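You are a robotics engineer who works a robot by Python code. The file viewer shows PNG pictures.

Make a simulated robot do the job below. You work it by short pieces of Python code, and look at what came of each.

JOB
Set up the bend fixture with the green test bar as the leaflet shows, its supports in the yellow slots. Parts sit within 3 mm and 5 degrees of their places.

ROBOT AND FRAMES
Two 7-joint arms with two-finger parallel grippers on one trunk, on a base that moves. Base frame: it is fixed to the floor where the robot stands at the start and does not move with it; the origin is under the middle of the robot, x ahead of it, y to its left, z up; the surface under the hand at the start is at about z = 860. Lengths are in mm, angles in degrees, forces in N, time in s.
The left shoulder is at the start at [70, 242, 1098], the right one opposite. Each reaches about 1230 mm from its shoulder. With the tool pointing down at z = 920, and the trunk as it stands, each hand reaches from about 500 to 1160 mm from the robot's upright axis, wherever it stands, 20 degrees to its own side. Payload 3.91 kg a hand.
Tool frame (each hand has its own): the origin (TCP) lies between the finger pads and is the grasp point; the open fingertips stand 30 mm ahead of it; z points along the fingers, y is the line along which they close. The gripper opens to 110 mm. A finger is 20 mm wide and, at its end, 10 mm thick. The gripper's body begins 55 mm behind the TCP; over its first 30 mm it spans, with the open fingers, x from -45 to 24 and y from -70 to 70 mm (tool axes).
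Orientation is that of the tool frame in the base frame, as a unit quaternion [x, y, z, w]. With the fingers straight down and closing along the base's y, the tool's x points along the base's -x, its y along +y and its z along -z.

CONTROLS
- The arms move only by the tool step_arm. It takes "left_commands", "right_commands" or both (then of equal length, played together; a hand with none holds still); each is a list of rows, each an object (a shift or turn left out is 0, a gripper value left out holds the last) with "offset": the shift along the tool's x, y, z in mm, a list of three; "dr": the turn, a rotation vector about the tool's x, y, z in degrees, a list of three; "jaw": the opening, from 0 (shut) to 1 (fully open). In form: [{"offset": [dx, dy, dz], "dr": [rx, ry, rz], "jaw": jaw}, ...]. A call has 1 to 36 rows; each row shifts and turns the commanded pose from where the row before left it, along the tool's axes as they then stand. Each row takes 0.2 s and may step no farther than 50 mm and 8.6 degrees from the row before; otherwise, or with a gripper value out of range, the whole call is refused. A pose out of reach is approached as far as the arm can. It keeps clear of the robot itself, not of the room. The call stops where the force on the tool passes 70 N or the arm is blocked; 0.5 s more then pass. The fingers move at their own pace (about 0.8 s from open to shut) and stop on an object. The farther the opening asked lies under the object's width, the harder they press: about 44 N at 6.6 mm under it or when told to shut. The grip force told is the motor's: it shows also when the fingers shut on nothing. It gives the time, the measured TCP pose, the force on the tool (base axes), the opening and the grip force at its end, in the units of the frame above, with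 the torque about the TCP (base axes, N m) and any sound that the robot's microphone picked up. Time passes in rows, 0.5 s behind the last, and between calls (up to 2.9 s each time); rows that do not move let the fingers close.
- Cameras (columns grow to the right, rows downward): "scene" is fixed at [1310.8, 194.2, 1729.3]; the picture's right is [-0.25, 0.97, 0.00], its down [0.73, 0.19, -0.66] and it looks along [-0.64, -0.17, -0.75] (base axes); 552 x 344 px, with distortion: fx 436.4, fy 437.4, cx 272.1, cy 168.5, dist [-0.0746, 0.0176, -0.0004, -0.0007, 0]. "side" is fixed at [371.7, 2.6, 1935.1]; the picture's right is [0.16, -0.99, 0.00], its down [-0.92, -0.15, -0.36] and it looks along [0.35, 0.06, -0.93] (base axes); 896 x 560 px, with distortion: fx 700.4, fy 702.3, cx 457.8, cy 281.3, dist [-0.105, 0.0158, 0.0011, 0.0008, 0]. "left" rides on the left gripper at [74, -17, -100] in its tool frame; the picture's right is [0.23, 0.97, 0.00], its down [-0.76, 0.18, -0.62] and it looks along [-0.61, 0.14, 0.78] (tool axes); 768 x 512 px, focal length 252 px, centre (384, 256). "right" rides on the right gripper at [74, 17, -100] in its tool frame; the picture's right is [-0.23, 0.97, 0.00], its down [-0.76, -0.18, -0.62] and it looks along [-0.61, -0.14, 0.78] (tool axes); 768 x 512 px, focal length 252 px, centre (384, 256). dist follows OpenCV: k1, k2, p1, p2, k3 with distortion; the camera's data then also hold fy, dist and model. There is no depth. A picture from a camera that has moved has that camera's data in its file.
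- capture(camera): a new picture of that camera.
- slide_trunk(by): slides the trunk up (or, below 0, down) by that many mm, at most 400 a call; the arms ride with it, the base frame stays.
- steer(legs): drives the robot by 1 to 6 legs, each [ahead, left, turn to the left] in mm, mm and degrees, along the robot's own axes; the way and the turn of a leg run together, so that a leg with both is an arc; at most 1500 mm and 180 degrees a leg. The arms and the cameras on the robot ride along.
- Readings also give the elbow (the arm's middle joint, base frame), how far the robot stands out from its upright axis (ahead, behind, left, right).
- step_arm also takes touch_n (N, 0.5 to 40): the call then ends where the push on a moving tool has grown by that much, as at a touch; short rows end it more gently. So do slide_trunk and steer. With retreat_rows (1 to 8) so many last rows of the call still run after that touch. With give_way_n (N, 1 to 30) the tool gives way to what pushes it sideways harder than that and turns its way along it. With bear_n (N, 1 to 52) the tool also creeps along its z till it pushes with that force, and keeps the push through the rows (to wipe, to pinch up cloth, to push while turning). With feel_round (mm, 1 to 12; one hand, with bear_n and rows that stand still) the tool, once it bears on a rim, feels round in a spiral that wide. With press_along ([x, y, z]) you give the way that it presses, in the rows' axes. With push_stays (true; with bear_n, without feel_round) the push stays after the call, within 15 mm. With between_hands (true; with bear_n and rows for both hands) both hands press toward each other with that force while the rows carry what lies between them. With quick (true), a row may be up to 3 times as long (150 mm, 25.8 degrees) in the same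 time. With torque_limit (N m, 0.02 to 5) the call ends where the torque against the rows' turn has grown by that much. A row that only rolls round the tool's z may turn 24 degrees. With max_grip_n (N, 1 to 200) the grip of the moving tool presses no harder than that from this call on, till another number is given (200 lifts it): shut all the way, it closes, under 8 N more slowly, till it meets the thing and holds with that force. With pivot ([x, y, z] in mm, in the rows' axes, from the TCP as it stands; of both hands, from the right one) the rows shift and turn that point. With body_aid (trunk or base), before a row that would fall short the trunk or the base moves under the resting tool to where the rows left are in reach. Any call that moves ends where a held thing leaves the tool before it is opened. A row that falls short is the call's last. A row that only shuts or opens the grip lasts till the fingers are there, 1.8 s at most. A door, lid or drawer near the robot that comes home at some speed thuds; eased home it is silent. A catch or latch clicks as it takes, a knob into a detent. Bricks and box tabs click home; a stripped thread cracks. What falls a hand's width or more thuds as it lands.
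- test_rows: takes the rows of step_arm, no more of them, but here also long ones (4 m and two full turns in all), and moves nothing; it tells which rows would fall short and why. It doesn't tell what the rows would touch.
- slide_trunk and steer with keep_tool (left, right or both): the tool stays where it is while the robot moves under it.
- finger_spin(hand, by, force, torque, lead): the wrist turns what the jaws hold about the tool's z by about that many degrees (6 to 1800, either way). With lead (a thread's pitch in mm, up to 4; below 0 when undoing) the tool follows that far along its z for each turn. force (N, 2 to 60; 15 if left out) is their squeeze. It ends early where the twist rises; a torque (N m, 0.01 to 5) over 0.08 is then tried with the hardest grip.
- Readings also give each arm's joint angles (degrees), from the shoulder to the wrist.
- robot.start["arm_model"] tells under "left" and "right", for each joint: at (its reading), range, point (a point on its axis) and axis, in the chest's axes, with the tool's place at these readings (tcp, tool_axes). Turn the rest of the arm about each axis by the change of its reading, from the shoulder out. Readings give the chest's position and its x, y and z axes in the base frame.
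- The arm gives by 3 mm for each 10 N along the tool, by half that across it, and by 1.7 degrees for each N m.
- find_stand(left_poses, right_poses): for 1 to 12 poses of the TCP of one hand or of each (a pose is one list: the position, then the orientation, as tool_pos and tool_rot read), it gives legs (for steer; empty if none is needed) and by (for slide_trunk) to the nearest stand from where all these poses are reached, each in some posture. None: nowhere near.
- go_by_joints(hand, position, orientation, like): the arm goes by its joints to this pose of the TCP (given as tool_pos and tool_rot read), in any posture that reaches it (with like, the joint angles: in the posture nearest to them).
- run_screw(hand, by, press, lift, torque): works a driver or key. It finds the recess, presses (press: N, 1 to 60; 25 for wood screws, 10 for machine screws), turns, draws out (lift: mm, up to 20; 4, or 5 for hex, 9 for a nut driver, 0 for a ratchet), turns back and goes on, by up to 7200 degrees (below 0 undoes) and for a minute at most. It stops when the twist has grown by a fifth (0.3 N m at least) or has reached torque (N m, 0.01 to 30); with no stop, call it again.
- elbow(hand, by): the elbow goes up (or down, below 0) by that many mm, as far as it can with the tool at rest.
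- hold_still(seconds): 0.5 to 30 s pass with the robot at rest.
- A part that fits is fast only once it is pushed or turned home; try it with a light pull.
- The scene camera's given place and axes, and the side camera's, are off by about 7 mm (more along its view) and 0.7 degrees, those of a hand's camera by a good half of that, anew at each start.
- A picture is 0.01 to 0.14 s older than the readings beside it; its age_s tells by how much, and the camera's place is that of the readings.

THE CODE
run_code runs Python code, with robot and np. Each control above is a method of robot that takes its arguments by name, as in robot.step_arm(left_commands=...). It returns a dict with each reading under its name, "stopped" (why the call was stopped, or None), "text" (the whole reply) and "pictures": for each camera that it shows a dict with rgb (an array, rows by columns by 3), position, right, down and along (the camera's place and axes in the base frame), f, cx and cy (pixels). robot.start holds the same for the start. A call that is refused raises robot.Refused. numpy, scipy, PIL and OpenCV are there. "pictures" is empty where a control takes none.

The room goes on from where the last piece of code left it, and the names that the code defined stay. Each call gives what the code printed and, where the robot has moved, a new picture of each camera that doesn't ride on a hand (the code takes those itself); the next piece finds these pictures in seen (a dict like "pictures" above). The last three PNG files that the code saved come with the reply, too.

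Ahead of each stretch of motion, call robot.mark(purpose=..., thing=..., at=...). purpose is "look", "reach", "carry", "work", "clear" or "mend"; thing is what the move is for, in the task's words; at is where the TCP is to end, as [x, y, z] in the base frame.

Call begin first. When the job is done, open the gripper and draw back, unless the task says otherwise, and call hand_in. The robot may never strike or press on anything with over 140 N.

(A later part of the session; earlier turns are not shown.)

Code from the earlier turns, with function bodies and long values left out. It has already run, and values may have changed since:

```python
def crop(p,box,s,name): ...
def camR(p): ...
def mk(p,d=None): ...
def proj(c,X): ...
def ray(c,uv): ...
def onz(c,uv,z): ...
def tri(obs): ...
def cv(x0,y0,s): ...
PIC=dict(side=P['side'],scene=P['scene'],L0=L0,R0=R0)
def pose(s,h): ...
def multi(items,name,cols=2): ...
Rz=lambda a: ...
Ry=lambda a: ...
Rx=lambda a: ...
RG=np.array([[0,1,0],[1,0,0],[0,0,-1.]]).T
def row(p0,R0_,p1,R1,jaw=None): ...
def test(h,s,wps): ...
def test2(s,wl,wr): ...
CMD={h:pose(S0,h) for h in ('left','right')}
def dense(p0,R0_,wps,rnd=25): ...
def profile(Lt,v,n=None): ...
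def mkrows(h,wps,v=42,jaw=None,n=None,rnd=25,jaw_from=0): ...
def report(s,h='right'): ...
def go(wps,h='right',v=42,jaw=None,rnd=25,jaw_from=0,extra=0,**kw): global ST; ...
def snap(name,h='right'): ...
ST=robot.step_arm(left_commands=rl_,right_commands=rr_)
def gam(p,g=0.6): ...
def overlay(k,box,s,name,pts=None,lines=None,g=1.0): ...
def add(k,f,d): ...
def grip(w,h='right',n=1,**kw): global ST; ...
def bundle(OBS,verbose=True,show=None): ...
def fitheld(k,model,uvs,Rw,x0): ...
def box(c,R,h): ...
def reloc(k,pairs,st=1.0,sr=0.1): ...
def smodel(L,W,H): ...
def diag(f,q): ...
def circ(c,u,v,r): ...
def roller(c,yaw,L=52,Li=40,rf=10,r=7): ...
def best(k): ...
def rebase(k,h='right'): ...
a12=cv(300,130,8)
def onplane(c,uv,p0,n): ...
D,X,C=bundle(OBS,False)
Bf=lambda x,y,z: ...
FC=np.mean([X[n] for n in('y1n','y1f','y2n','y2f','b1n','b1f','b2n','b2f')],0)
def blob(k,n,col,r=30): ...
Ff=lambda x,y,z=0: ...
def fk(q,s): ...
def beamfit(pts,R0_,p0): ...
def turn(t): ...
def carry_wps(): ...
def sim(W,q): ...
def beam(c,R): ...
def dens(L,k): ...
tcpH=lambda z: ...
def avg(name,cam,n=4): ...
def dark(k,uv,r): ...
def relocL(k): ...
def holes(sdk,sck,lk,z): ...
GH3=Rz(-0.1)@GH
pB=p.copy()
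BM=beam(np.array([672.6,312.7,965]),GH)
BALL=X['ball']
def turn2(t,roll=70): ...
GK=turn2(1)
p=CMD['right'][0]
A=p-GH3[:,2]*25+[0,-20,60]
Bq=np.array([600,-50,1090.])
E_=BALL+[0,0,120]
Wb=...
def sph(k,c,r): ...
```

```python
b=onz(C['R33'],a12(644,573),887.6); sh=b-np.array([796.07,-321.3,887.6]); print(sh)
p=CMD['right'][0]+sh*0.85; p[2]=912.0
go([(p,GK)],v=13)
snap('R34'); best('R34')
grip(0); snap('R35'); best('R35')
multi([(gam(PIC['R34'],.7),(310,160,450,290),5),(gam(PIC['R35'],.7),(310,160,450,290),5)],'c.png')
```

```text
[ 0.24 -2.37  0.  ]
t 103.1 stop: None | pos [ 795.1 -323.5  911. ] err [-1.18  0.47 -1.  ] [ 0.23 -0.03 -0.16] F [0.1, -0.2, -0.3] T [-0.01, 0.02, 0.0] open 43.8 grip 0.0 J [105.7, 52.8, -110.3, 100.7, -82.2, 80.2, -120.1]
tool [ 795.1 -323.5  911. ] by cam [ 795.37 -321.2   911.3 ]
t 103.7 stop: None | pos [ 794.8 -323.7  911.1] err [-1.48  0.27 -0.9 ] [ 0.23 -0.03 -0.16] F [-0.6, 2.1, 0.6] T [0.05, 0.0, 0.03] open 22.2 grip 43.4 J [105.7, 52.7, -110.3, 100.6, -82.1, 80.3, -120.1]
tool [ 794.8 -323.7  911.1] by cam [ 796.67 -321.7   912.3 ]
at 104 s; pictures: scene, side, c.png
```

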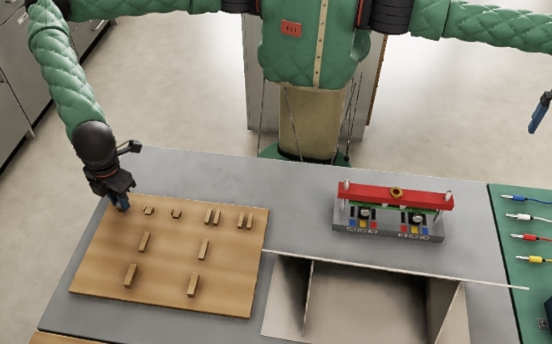

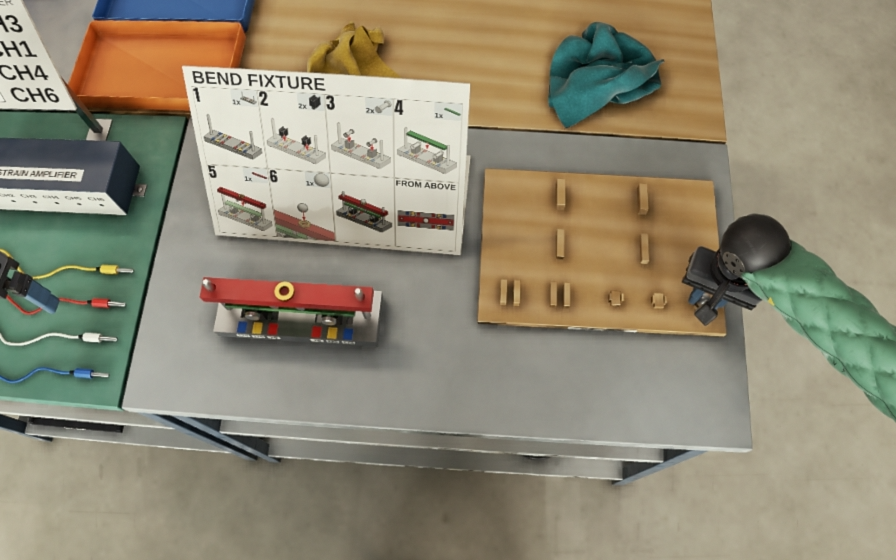

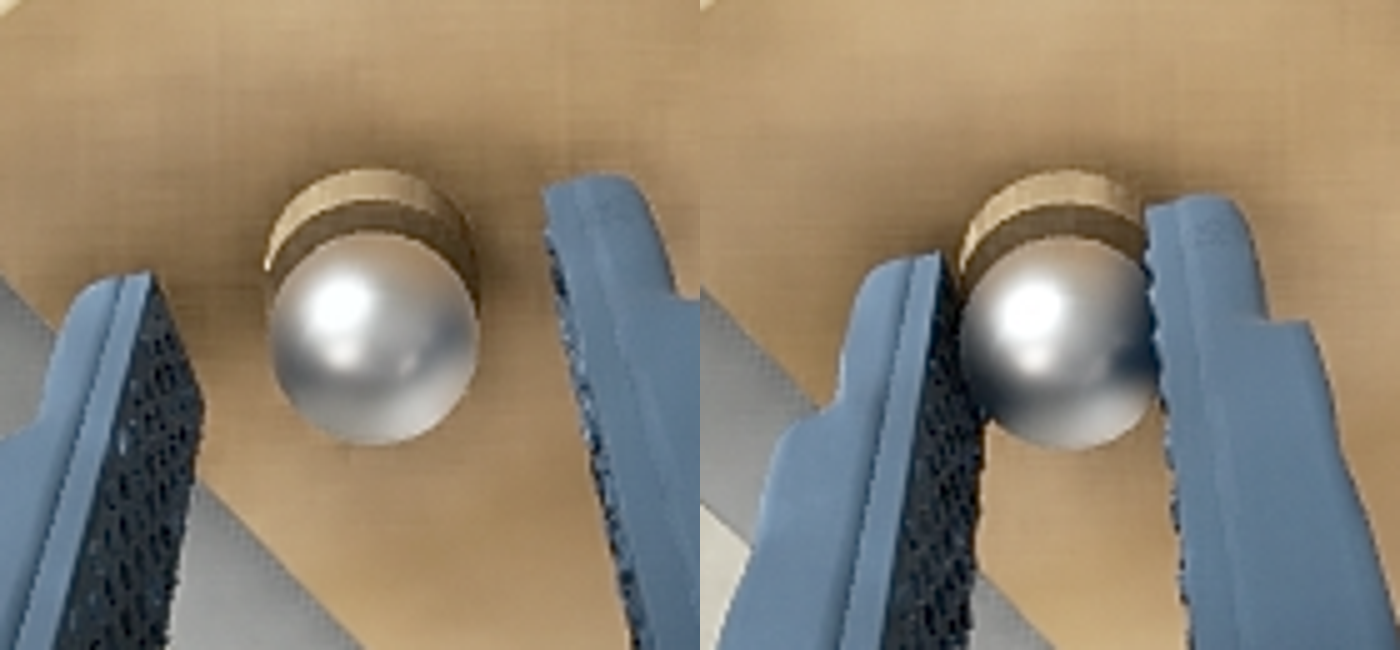

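```python
RING=tri([(C['sd33'],cv(190,255,7)(659,251)),(C['sc33'],cv(330,165,10)(663,267))])[0]; print(RING)
uvb=np.array([310+(1065-700)/5,160+342/5]); distb=np.linalg.norm(onz(C['R35'],uvb,888.2)-C['R35']['t']); print(distb)
p=CMD['right'][0]
robot.mark(purpose='carry',thing='ball',at=[RING[0],RING[1],1014])
go([(p+[0,0,60],GK),([705,90,1068],GK),([RING[0]+0.3,RING[1]-0.5,1068],GK),([RING[0]+0.3,RING[1]-0.5,1032],GK)],v=42,rnd=30,extra=2)
snap('R36'); best('R36'); avg('L36','left',2)
overlay('R36',(300,130,460,290),8,'c.png',[RING],[circ(RING,[1,0,0],[0,1,0],r) for r in(7.7,13.9)],g=0.8)
overlay('L36',(0,110,260,240),6,'b.png',[RING],None)
```

```text
[673.12 312.5  980.83]
144.55644151758815
t 108.6 stop: None | pos [ 671.7  313.  1031.8] err [-1.72  1.   -0.2 ] [ 0.23 -0.03 -0.16] F [-0.7, -0.1, -0.6] T [0.0, 0.02, 0.0] open 22.2 grip 43.9 J [111.0, -2.2, -99.7, 85.0, -68.3, 81.4, -81.7]
tool [ 671.7  313.  1031.8] by cam [ 673.17  313.9  1033.8 ]
at 109 s; pictures: scene, side, c.png, b.png
```

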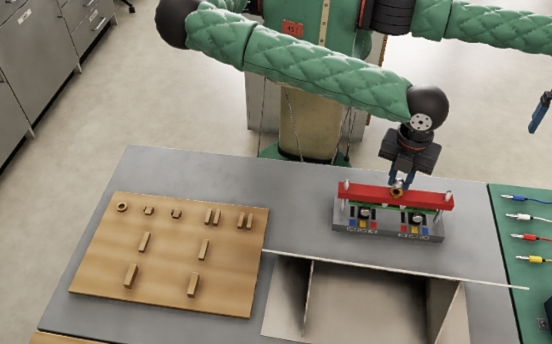

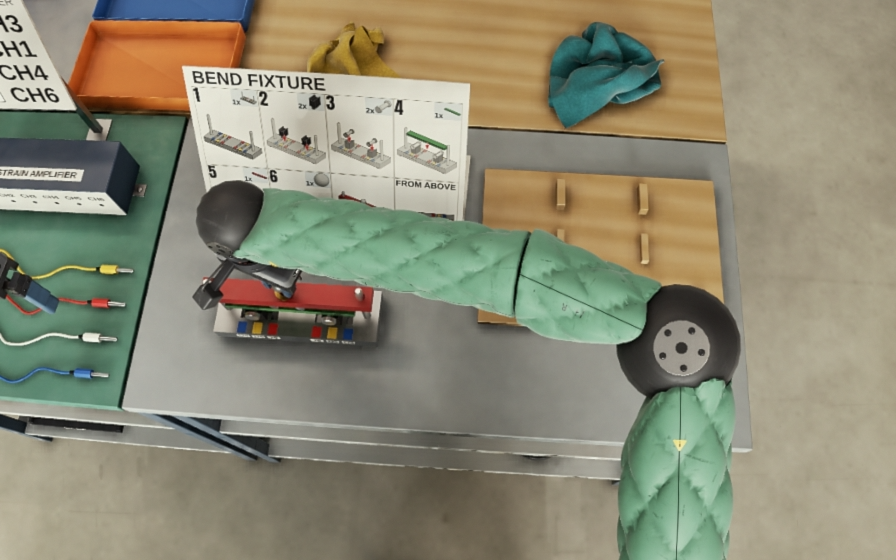

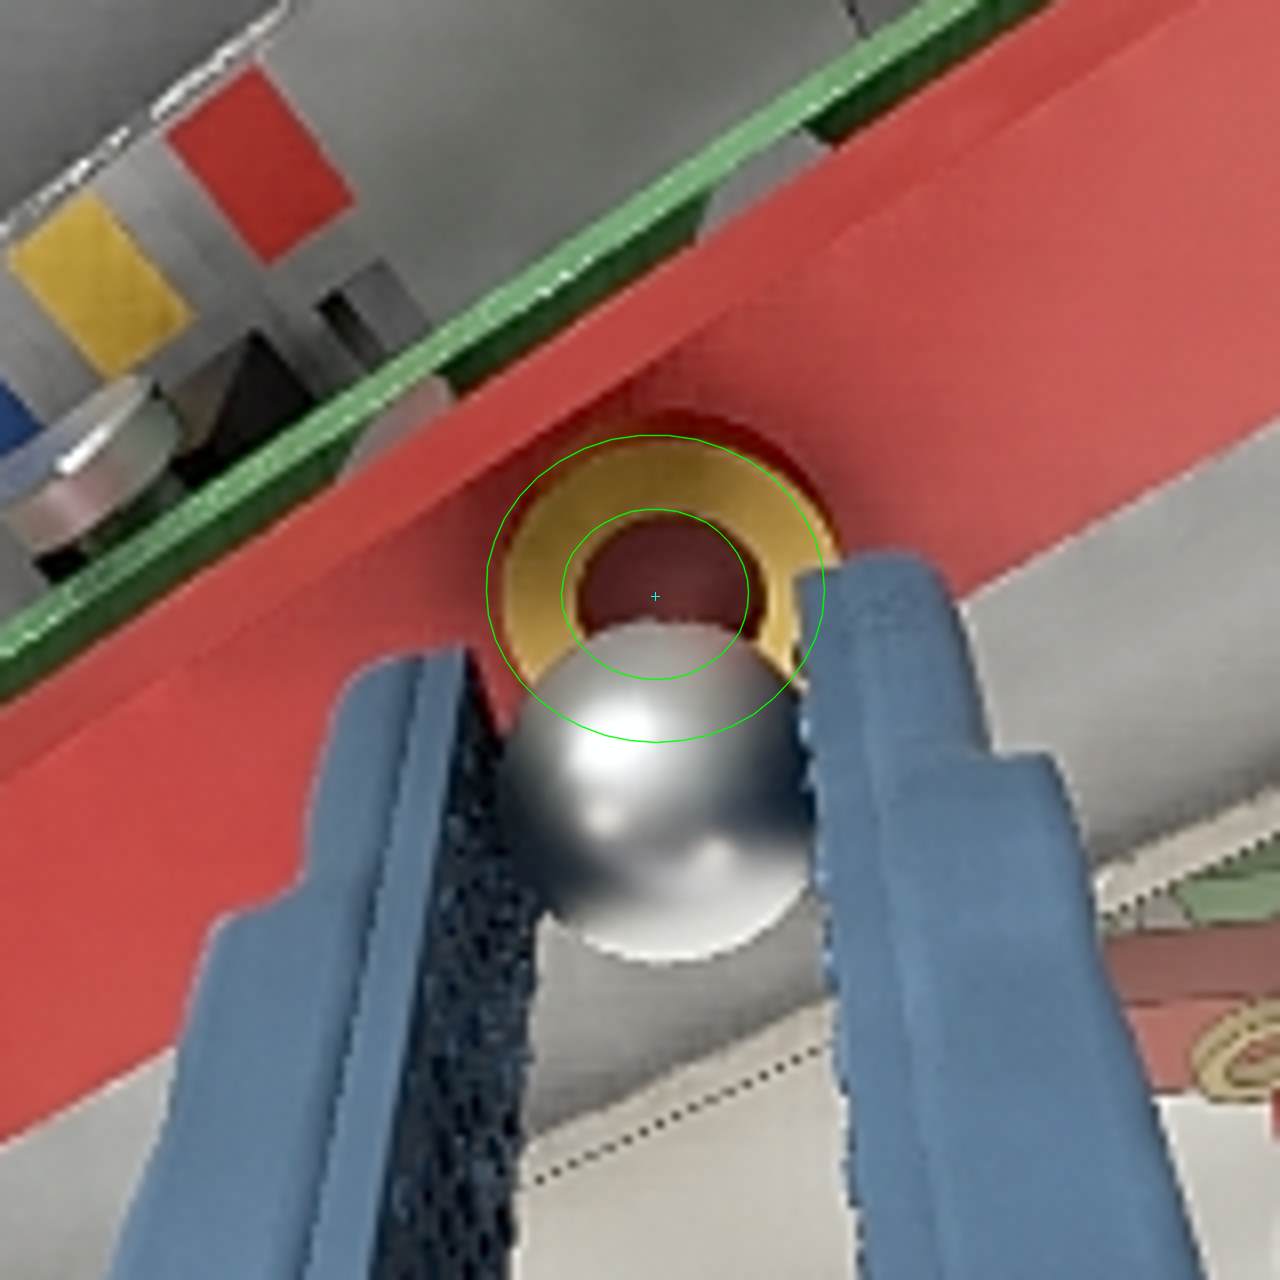

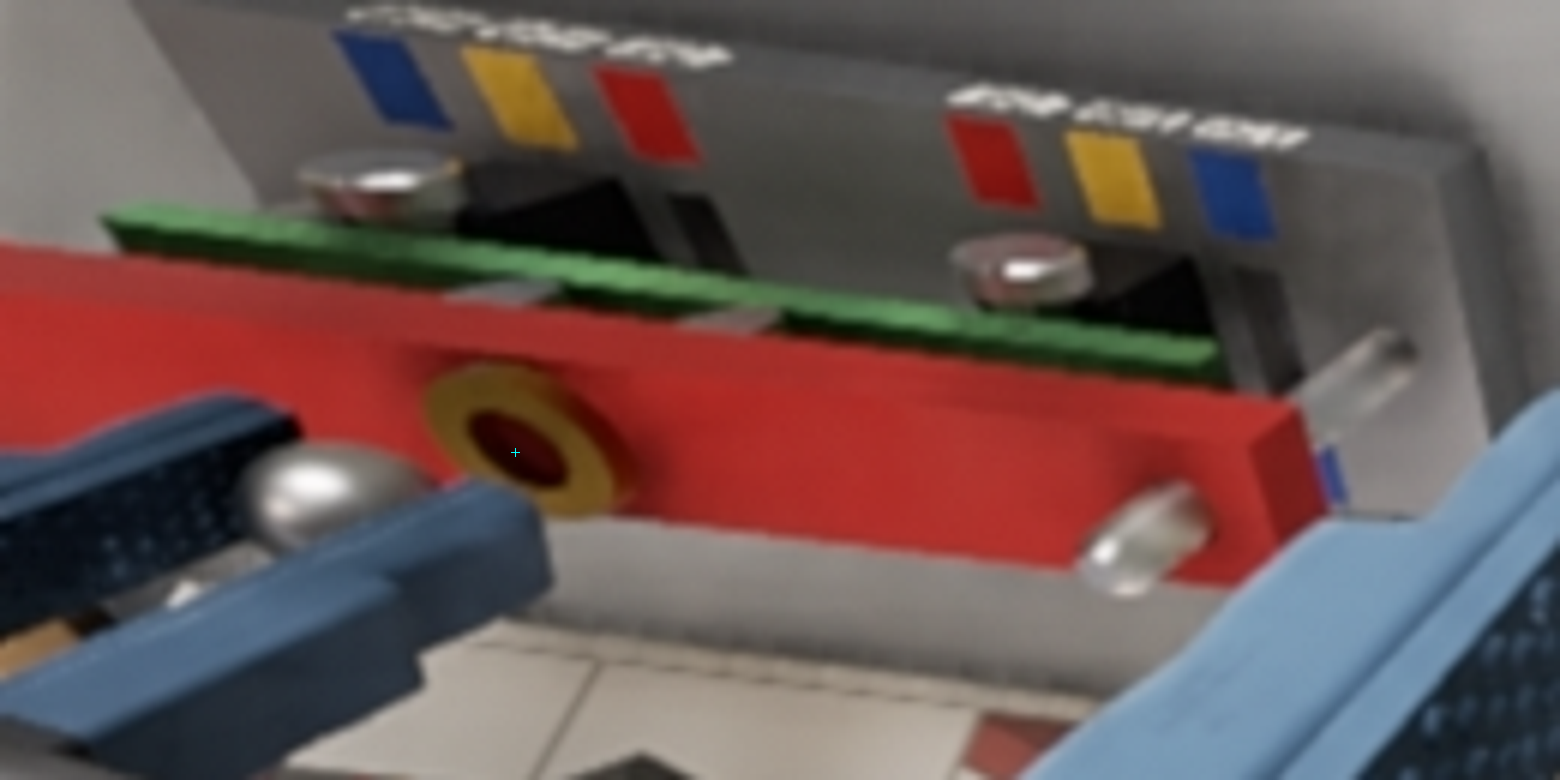

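```python
reloc('R36',[(RING,a12(673,604)),('r1n',diag(a12,[(164,135),(256,61),(356,203),(270,268)]))])
bl=C['R36']['t']+ray(C['R36'],a12(666,791))*distb; sh=RING-bl; print(bl,sh)
assert np.linalg.norm(sh[:2])<4
p=CMD['right'][0]+[sh[0],sh[1],0]
go([(p+[0,0,-4],GK),(p+[0,0,-23],GK)],v=3,rnd=1,touch_n=4)
snap('R37'); best('R37'); avg('L37','left',2)
overlay('R37',(300,130,460,290),8,'c.png',None,None,g=0.8)
overlay('L37',(0,110,260,240),6,'b.png',None,None)
```

```text
reloc R36 [-1.04 -0.9  -0.25] [ 0.02 -0.03 -0.  ] res 0.17441243104383375
[ 672.82  312.08 1009.52] [  0.31   0.42 -28.68]
t 111.0 stop: stopped in row 9 (right hand): the force on the tool changed by as much as was asked; the commanded pose now lies on the row's line, as far along as the tool got | pos [ 674.2  312.7 1014.4] err [0.47 0.28 5.4 ] [ 0.23 -0.03 -0.16] F [-0.4, 0.0, 0.2] T [0.01, 0.0, 0.02] open 22.2 grip 43.8 J [109.9, -2.3, -100.4, 85.3, -69.3, 80.5, -81.4]
tool [ 674.2  312.7 1014.4] by cam [ 673.97  314.   1013.7 ]
at 111 s; pictures: scene, side, c.png, b.png
```

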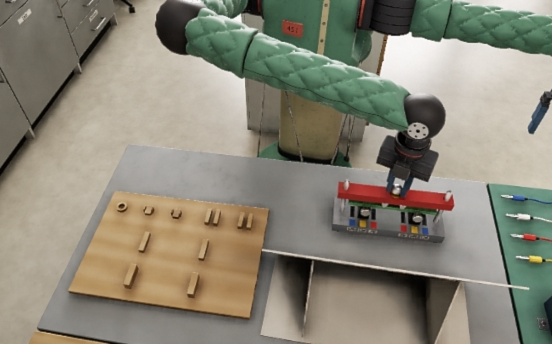

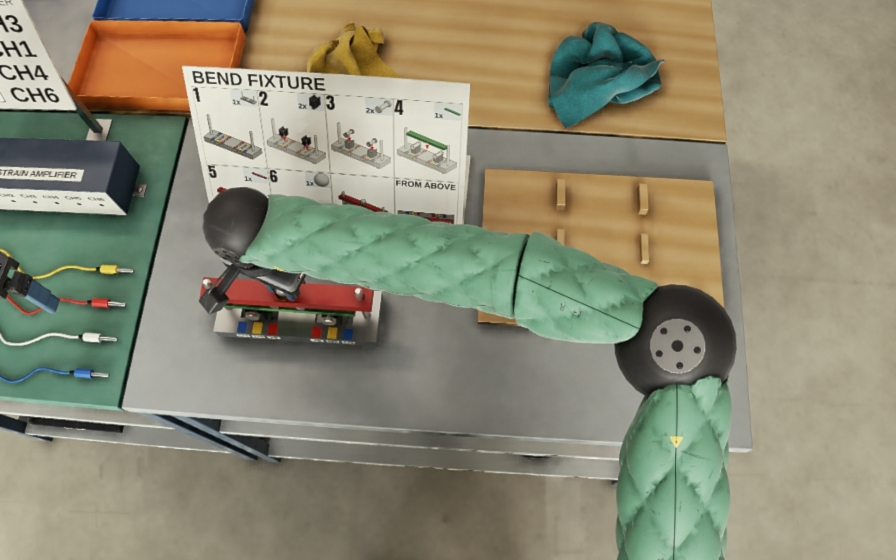

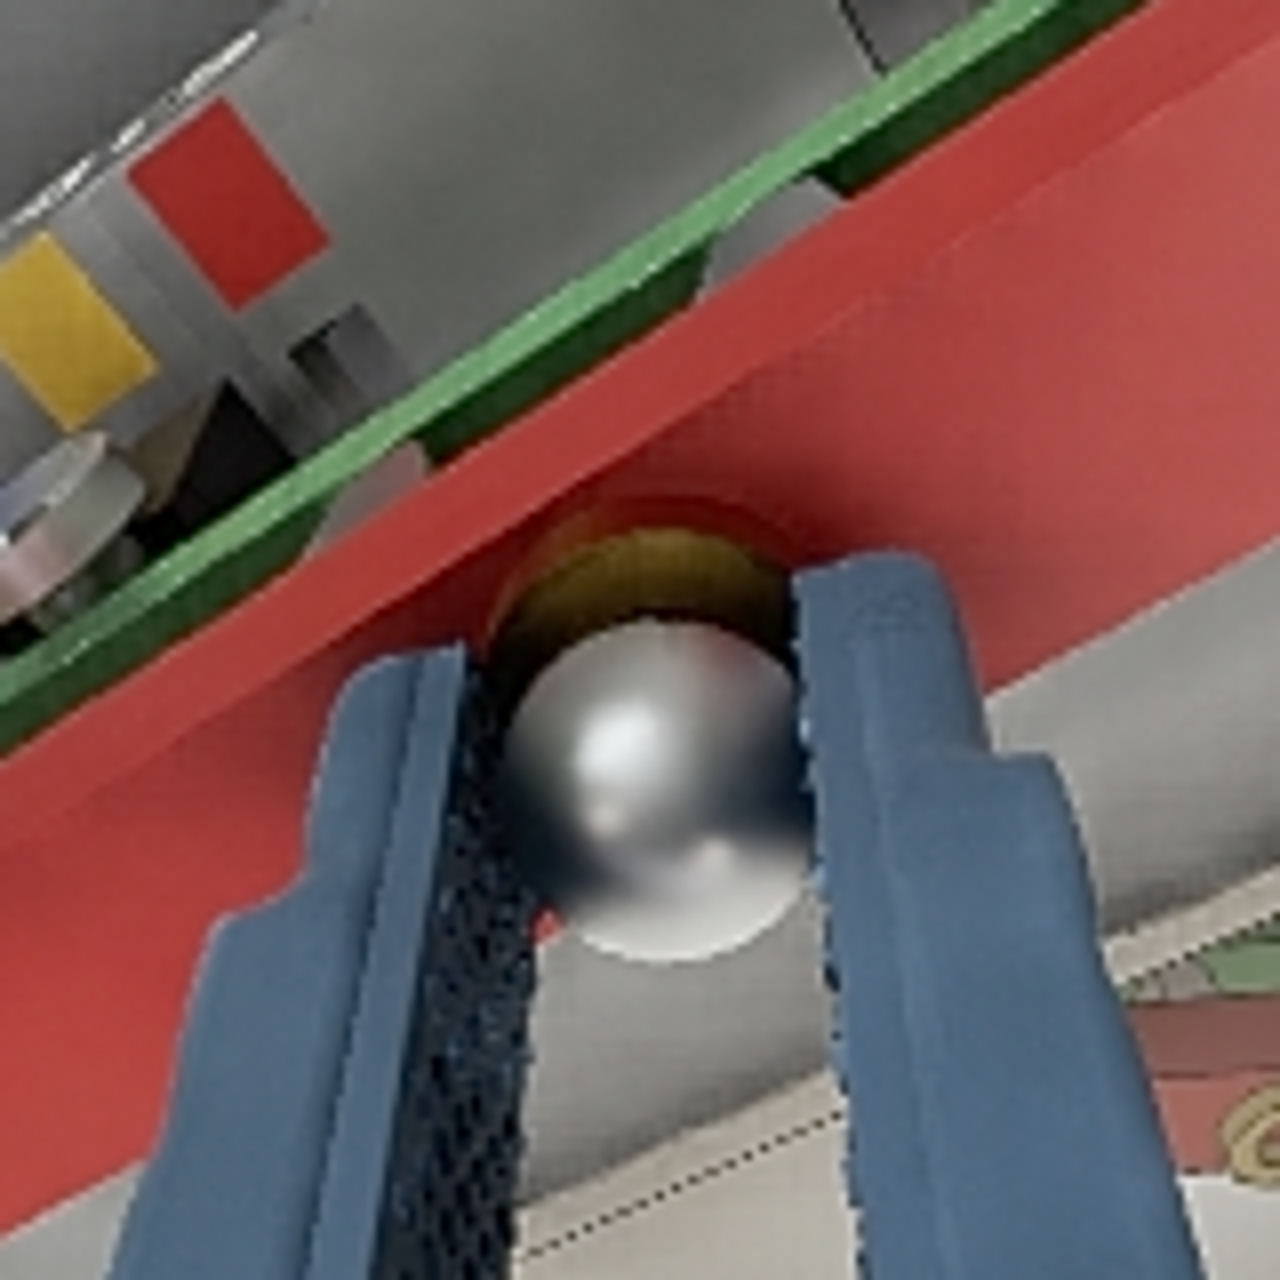

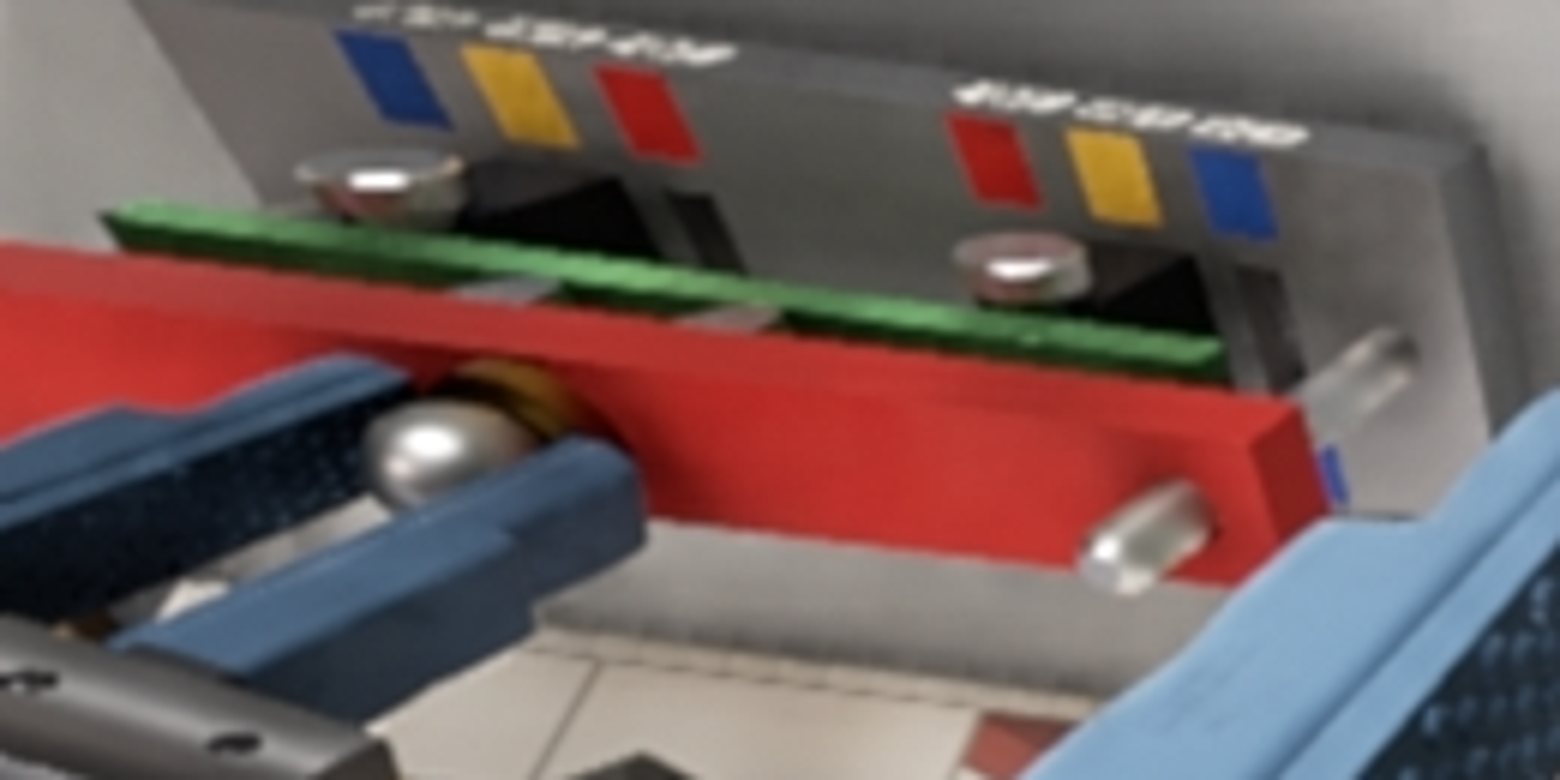

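```python
CMD['right']=(np.array([673.7,312.4,1014.2]),GK)
robot.mark(purpose='clear',thing='ball',at=[620,60,1150])
grip(44)
go([([673.7,312.4,1110],GK),([620,60,1150],GK)],v=36,rnd=40,jaw=110,jaw_from=50,extra=2)
avg('sd38','side'); avg('sc38','scene'); avg('L38','left'); relocL('L38')
zb=FC[2]
M=box(Ff(0,0,47.3),Rz(5.8),np.array([14.7,100,4.7]))
for s_ in(-60,60): M+=[roller(Ff(0,s_,35.8),5.8,53,40,11)[i] for i in(0,3)]
for k,bx,s_,nm in(('sd38',(190,255,390,355),7,'a.png'),('sc38',(325,165,470,250),10,'b.png'),('L38',(0,100,260,230),6,'c.png')):
    overlay(k,bx,s_,nm,[X['p1'],X['p2']],M+sph(k,Ff(0,0,101),12))
```

```text
t 111.8 stop: None | pos [ 673.9  313.1 1014. ] err [ 0.2  0.7 -0.2] [ 0.13  0.1  -0.16] F [-0.1, 0.2, -0.7] T [-0.01, 0.01, -0.01] open 43.9 grip 0.0 J [109.9, -2.3, -100.4, 85.3, -69.3, 80.5, -81.4]
t 114.8 stop: None | pos [ 620.6   59.3 1148. ] err [ 0.6 -0.7 -2. ] [ 0.11 -0.01 -0.16] F [0.1, -0.5, 0.3] T [0.02, -0.03, -0.02] open 109.8 grip 0.1 J [119.0, 24.9, -95.2, 109.2, -63.2, 88.0, -82.9]
b1n [-0.44  0.79  0.  ] size [18.24 14.13]
r1n [0.01 0.59 0.  ] size [19.89 15.49]
r2n [-0.27  0.71  0.  ] size [18.75 15.29]
b2n [-0.07  0.57 -0.  ] size [19.01 15.4 ]
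reloc L38 [ 0.02 -0.3   0.12] [ 0.   -0.01 -0.02] res 0.17536489507952524
at 115 s; pictures: scene, side, a.png, b.png, c.png
```

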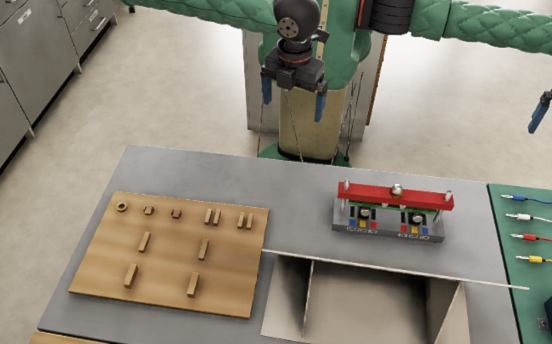

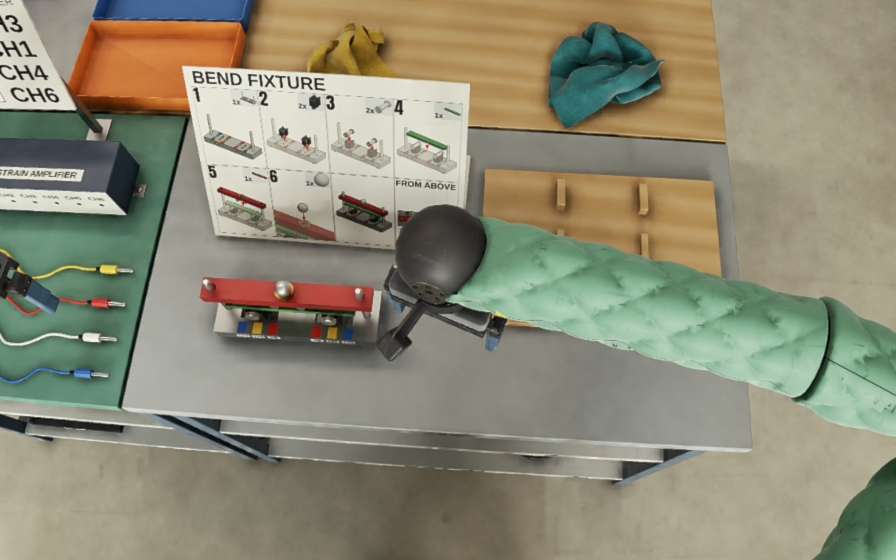

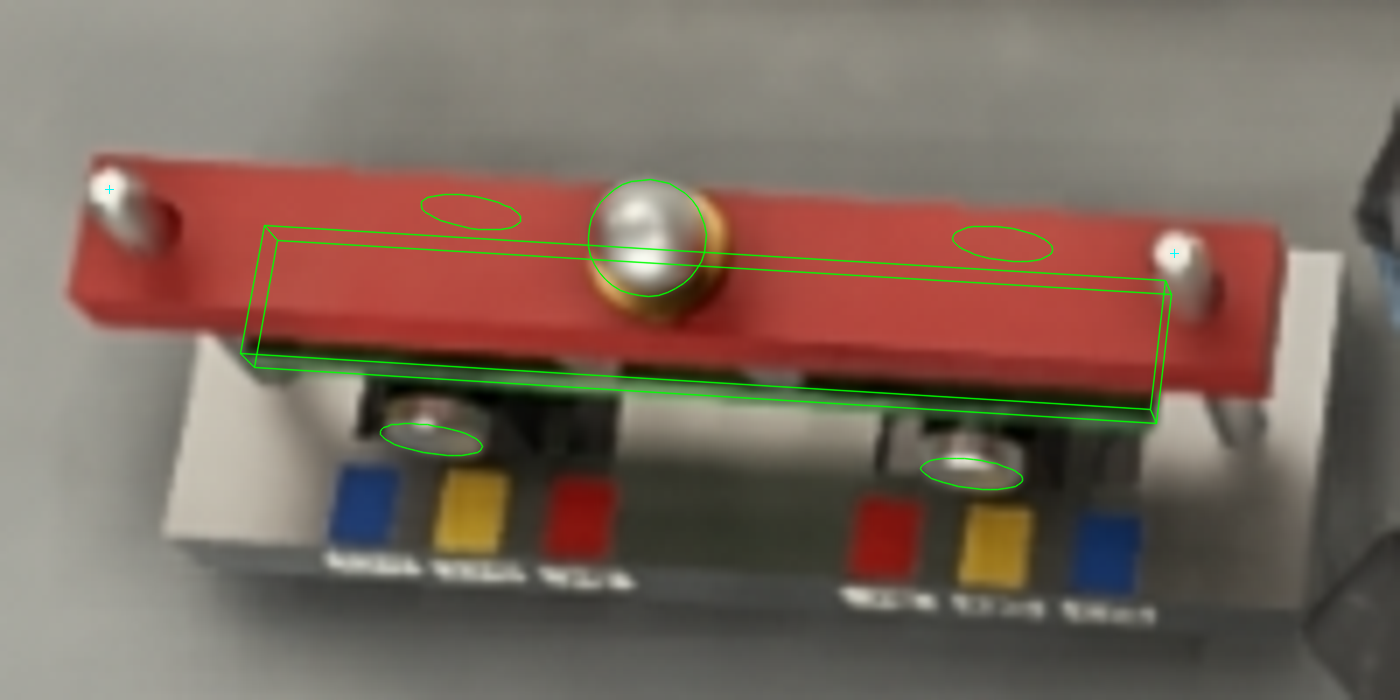

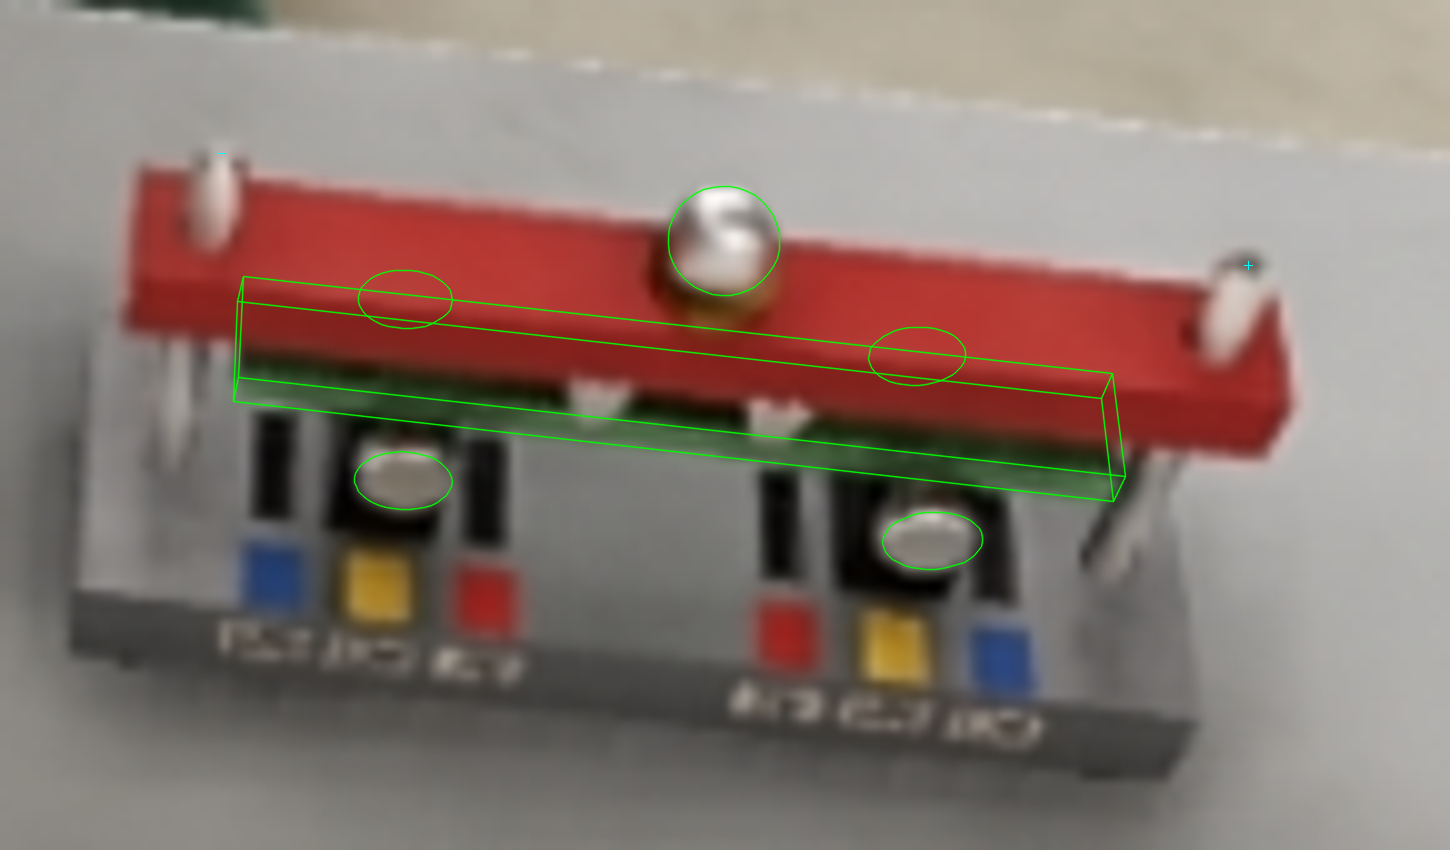

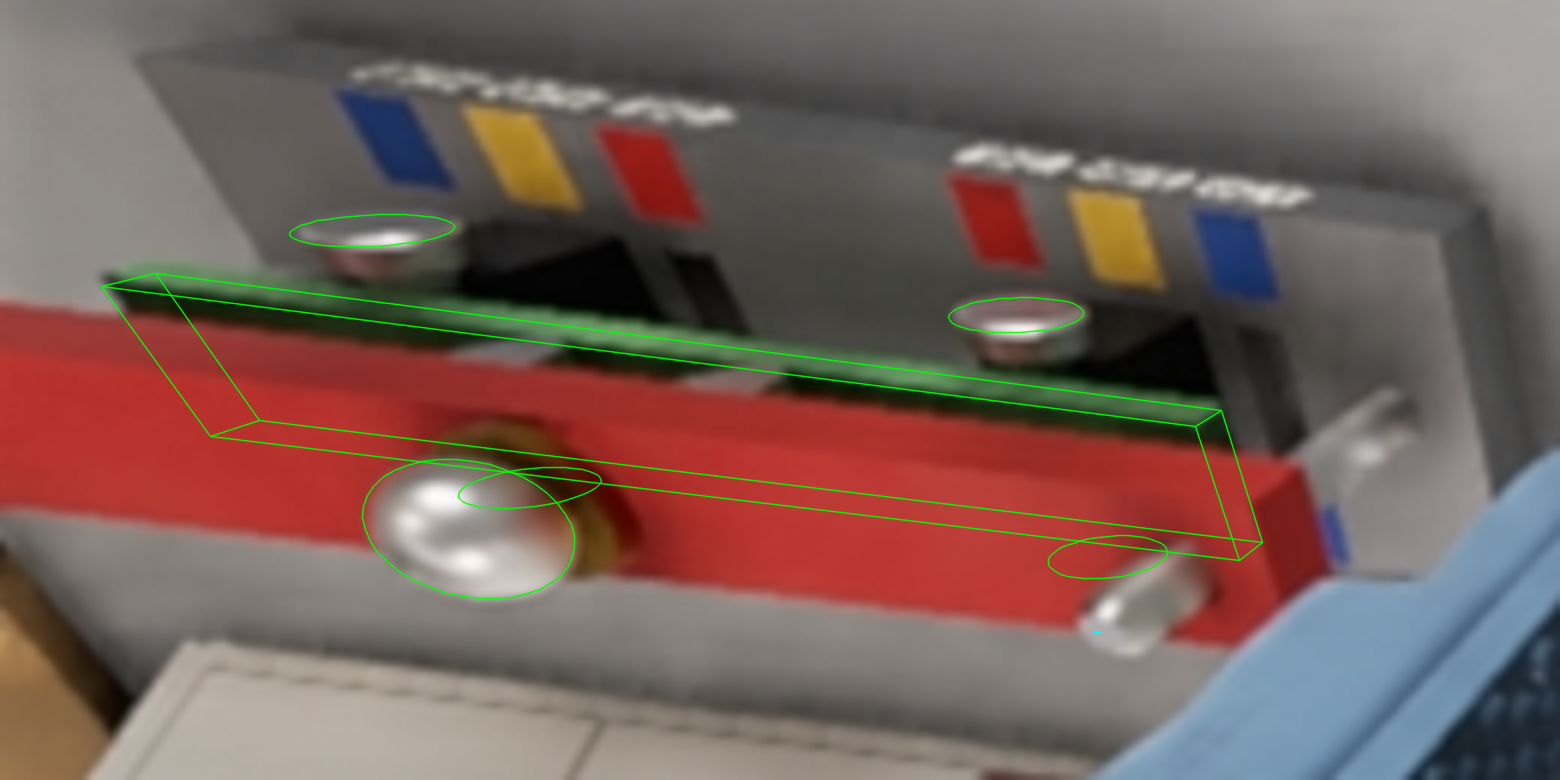

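Request:
hand_in()

```text
Handed in.
```

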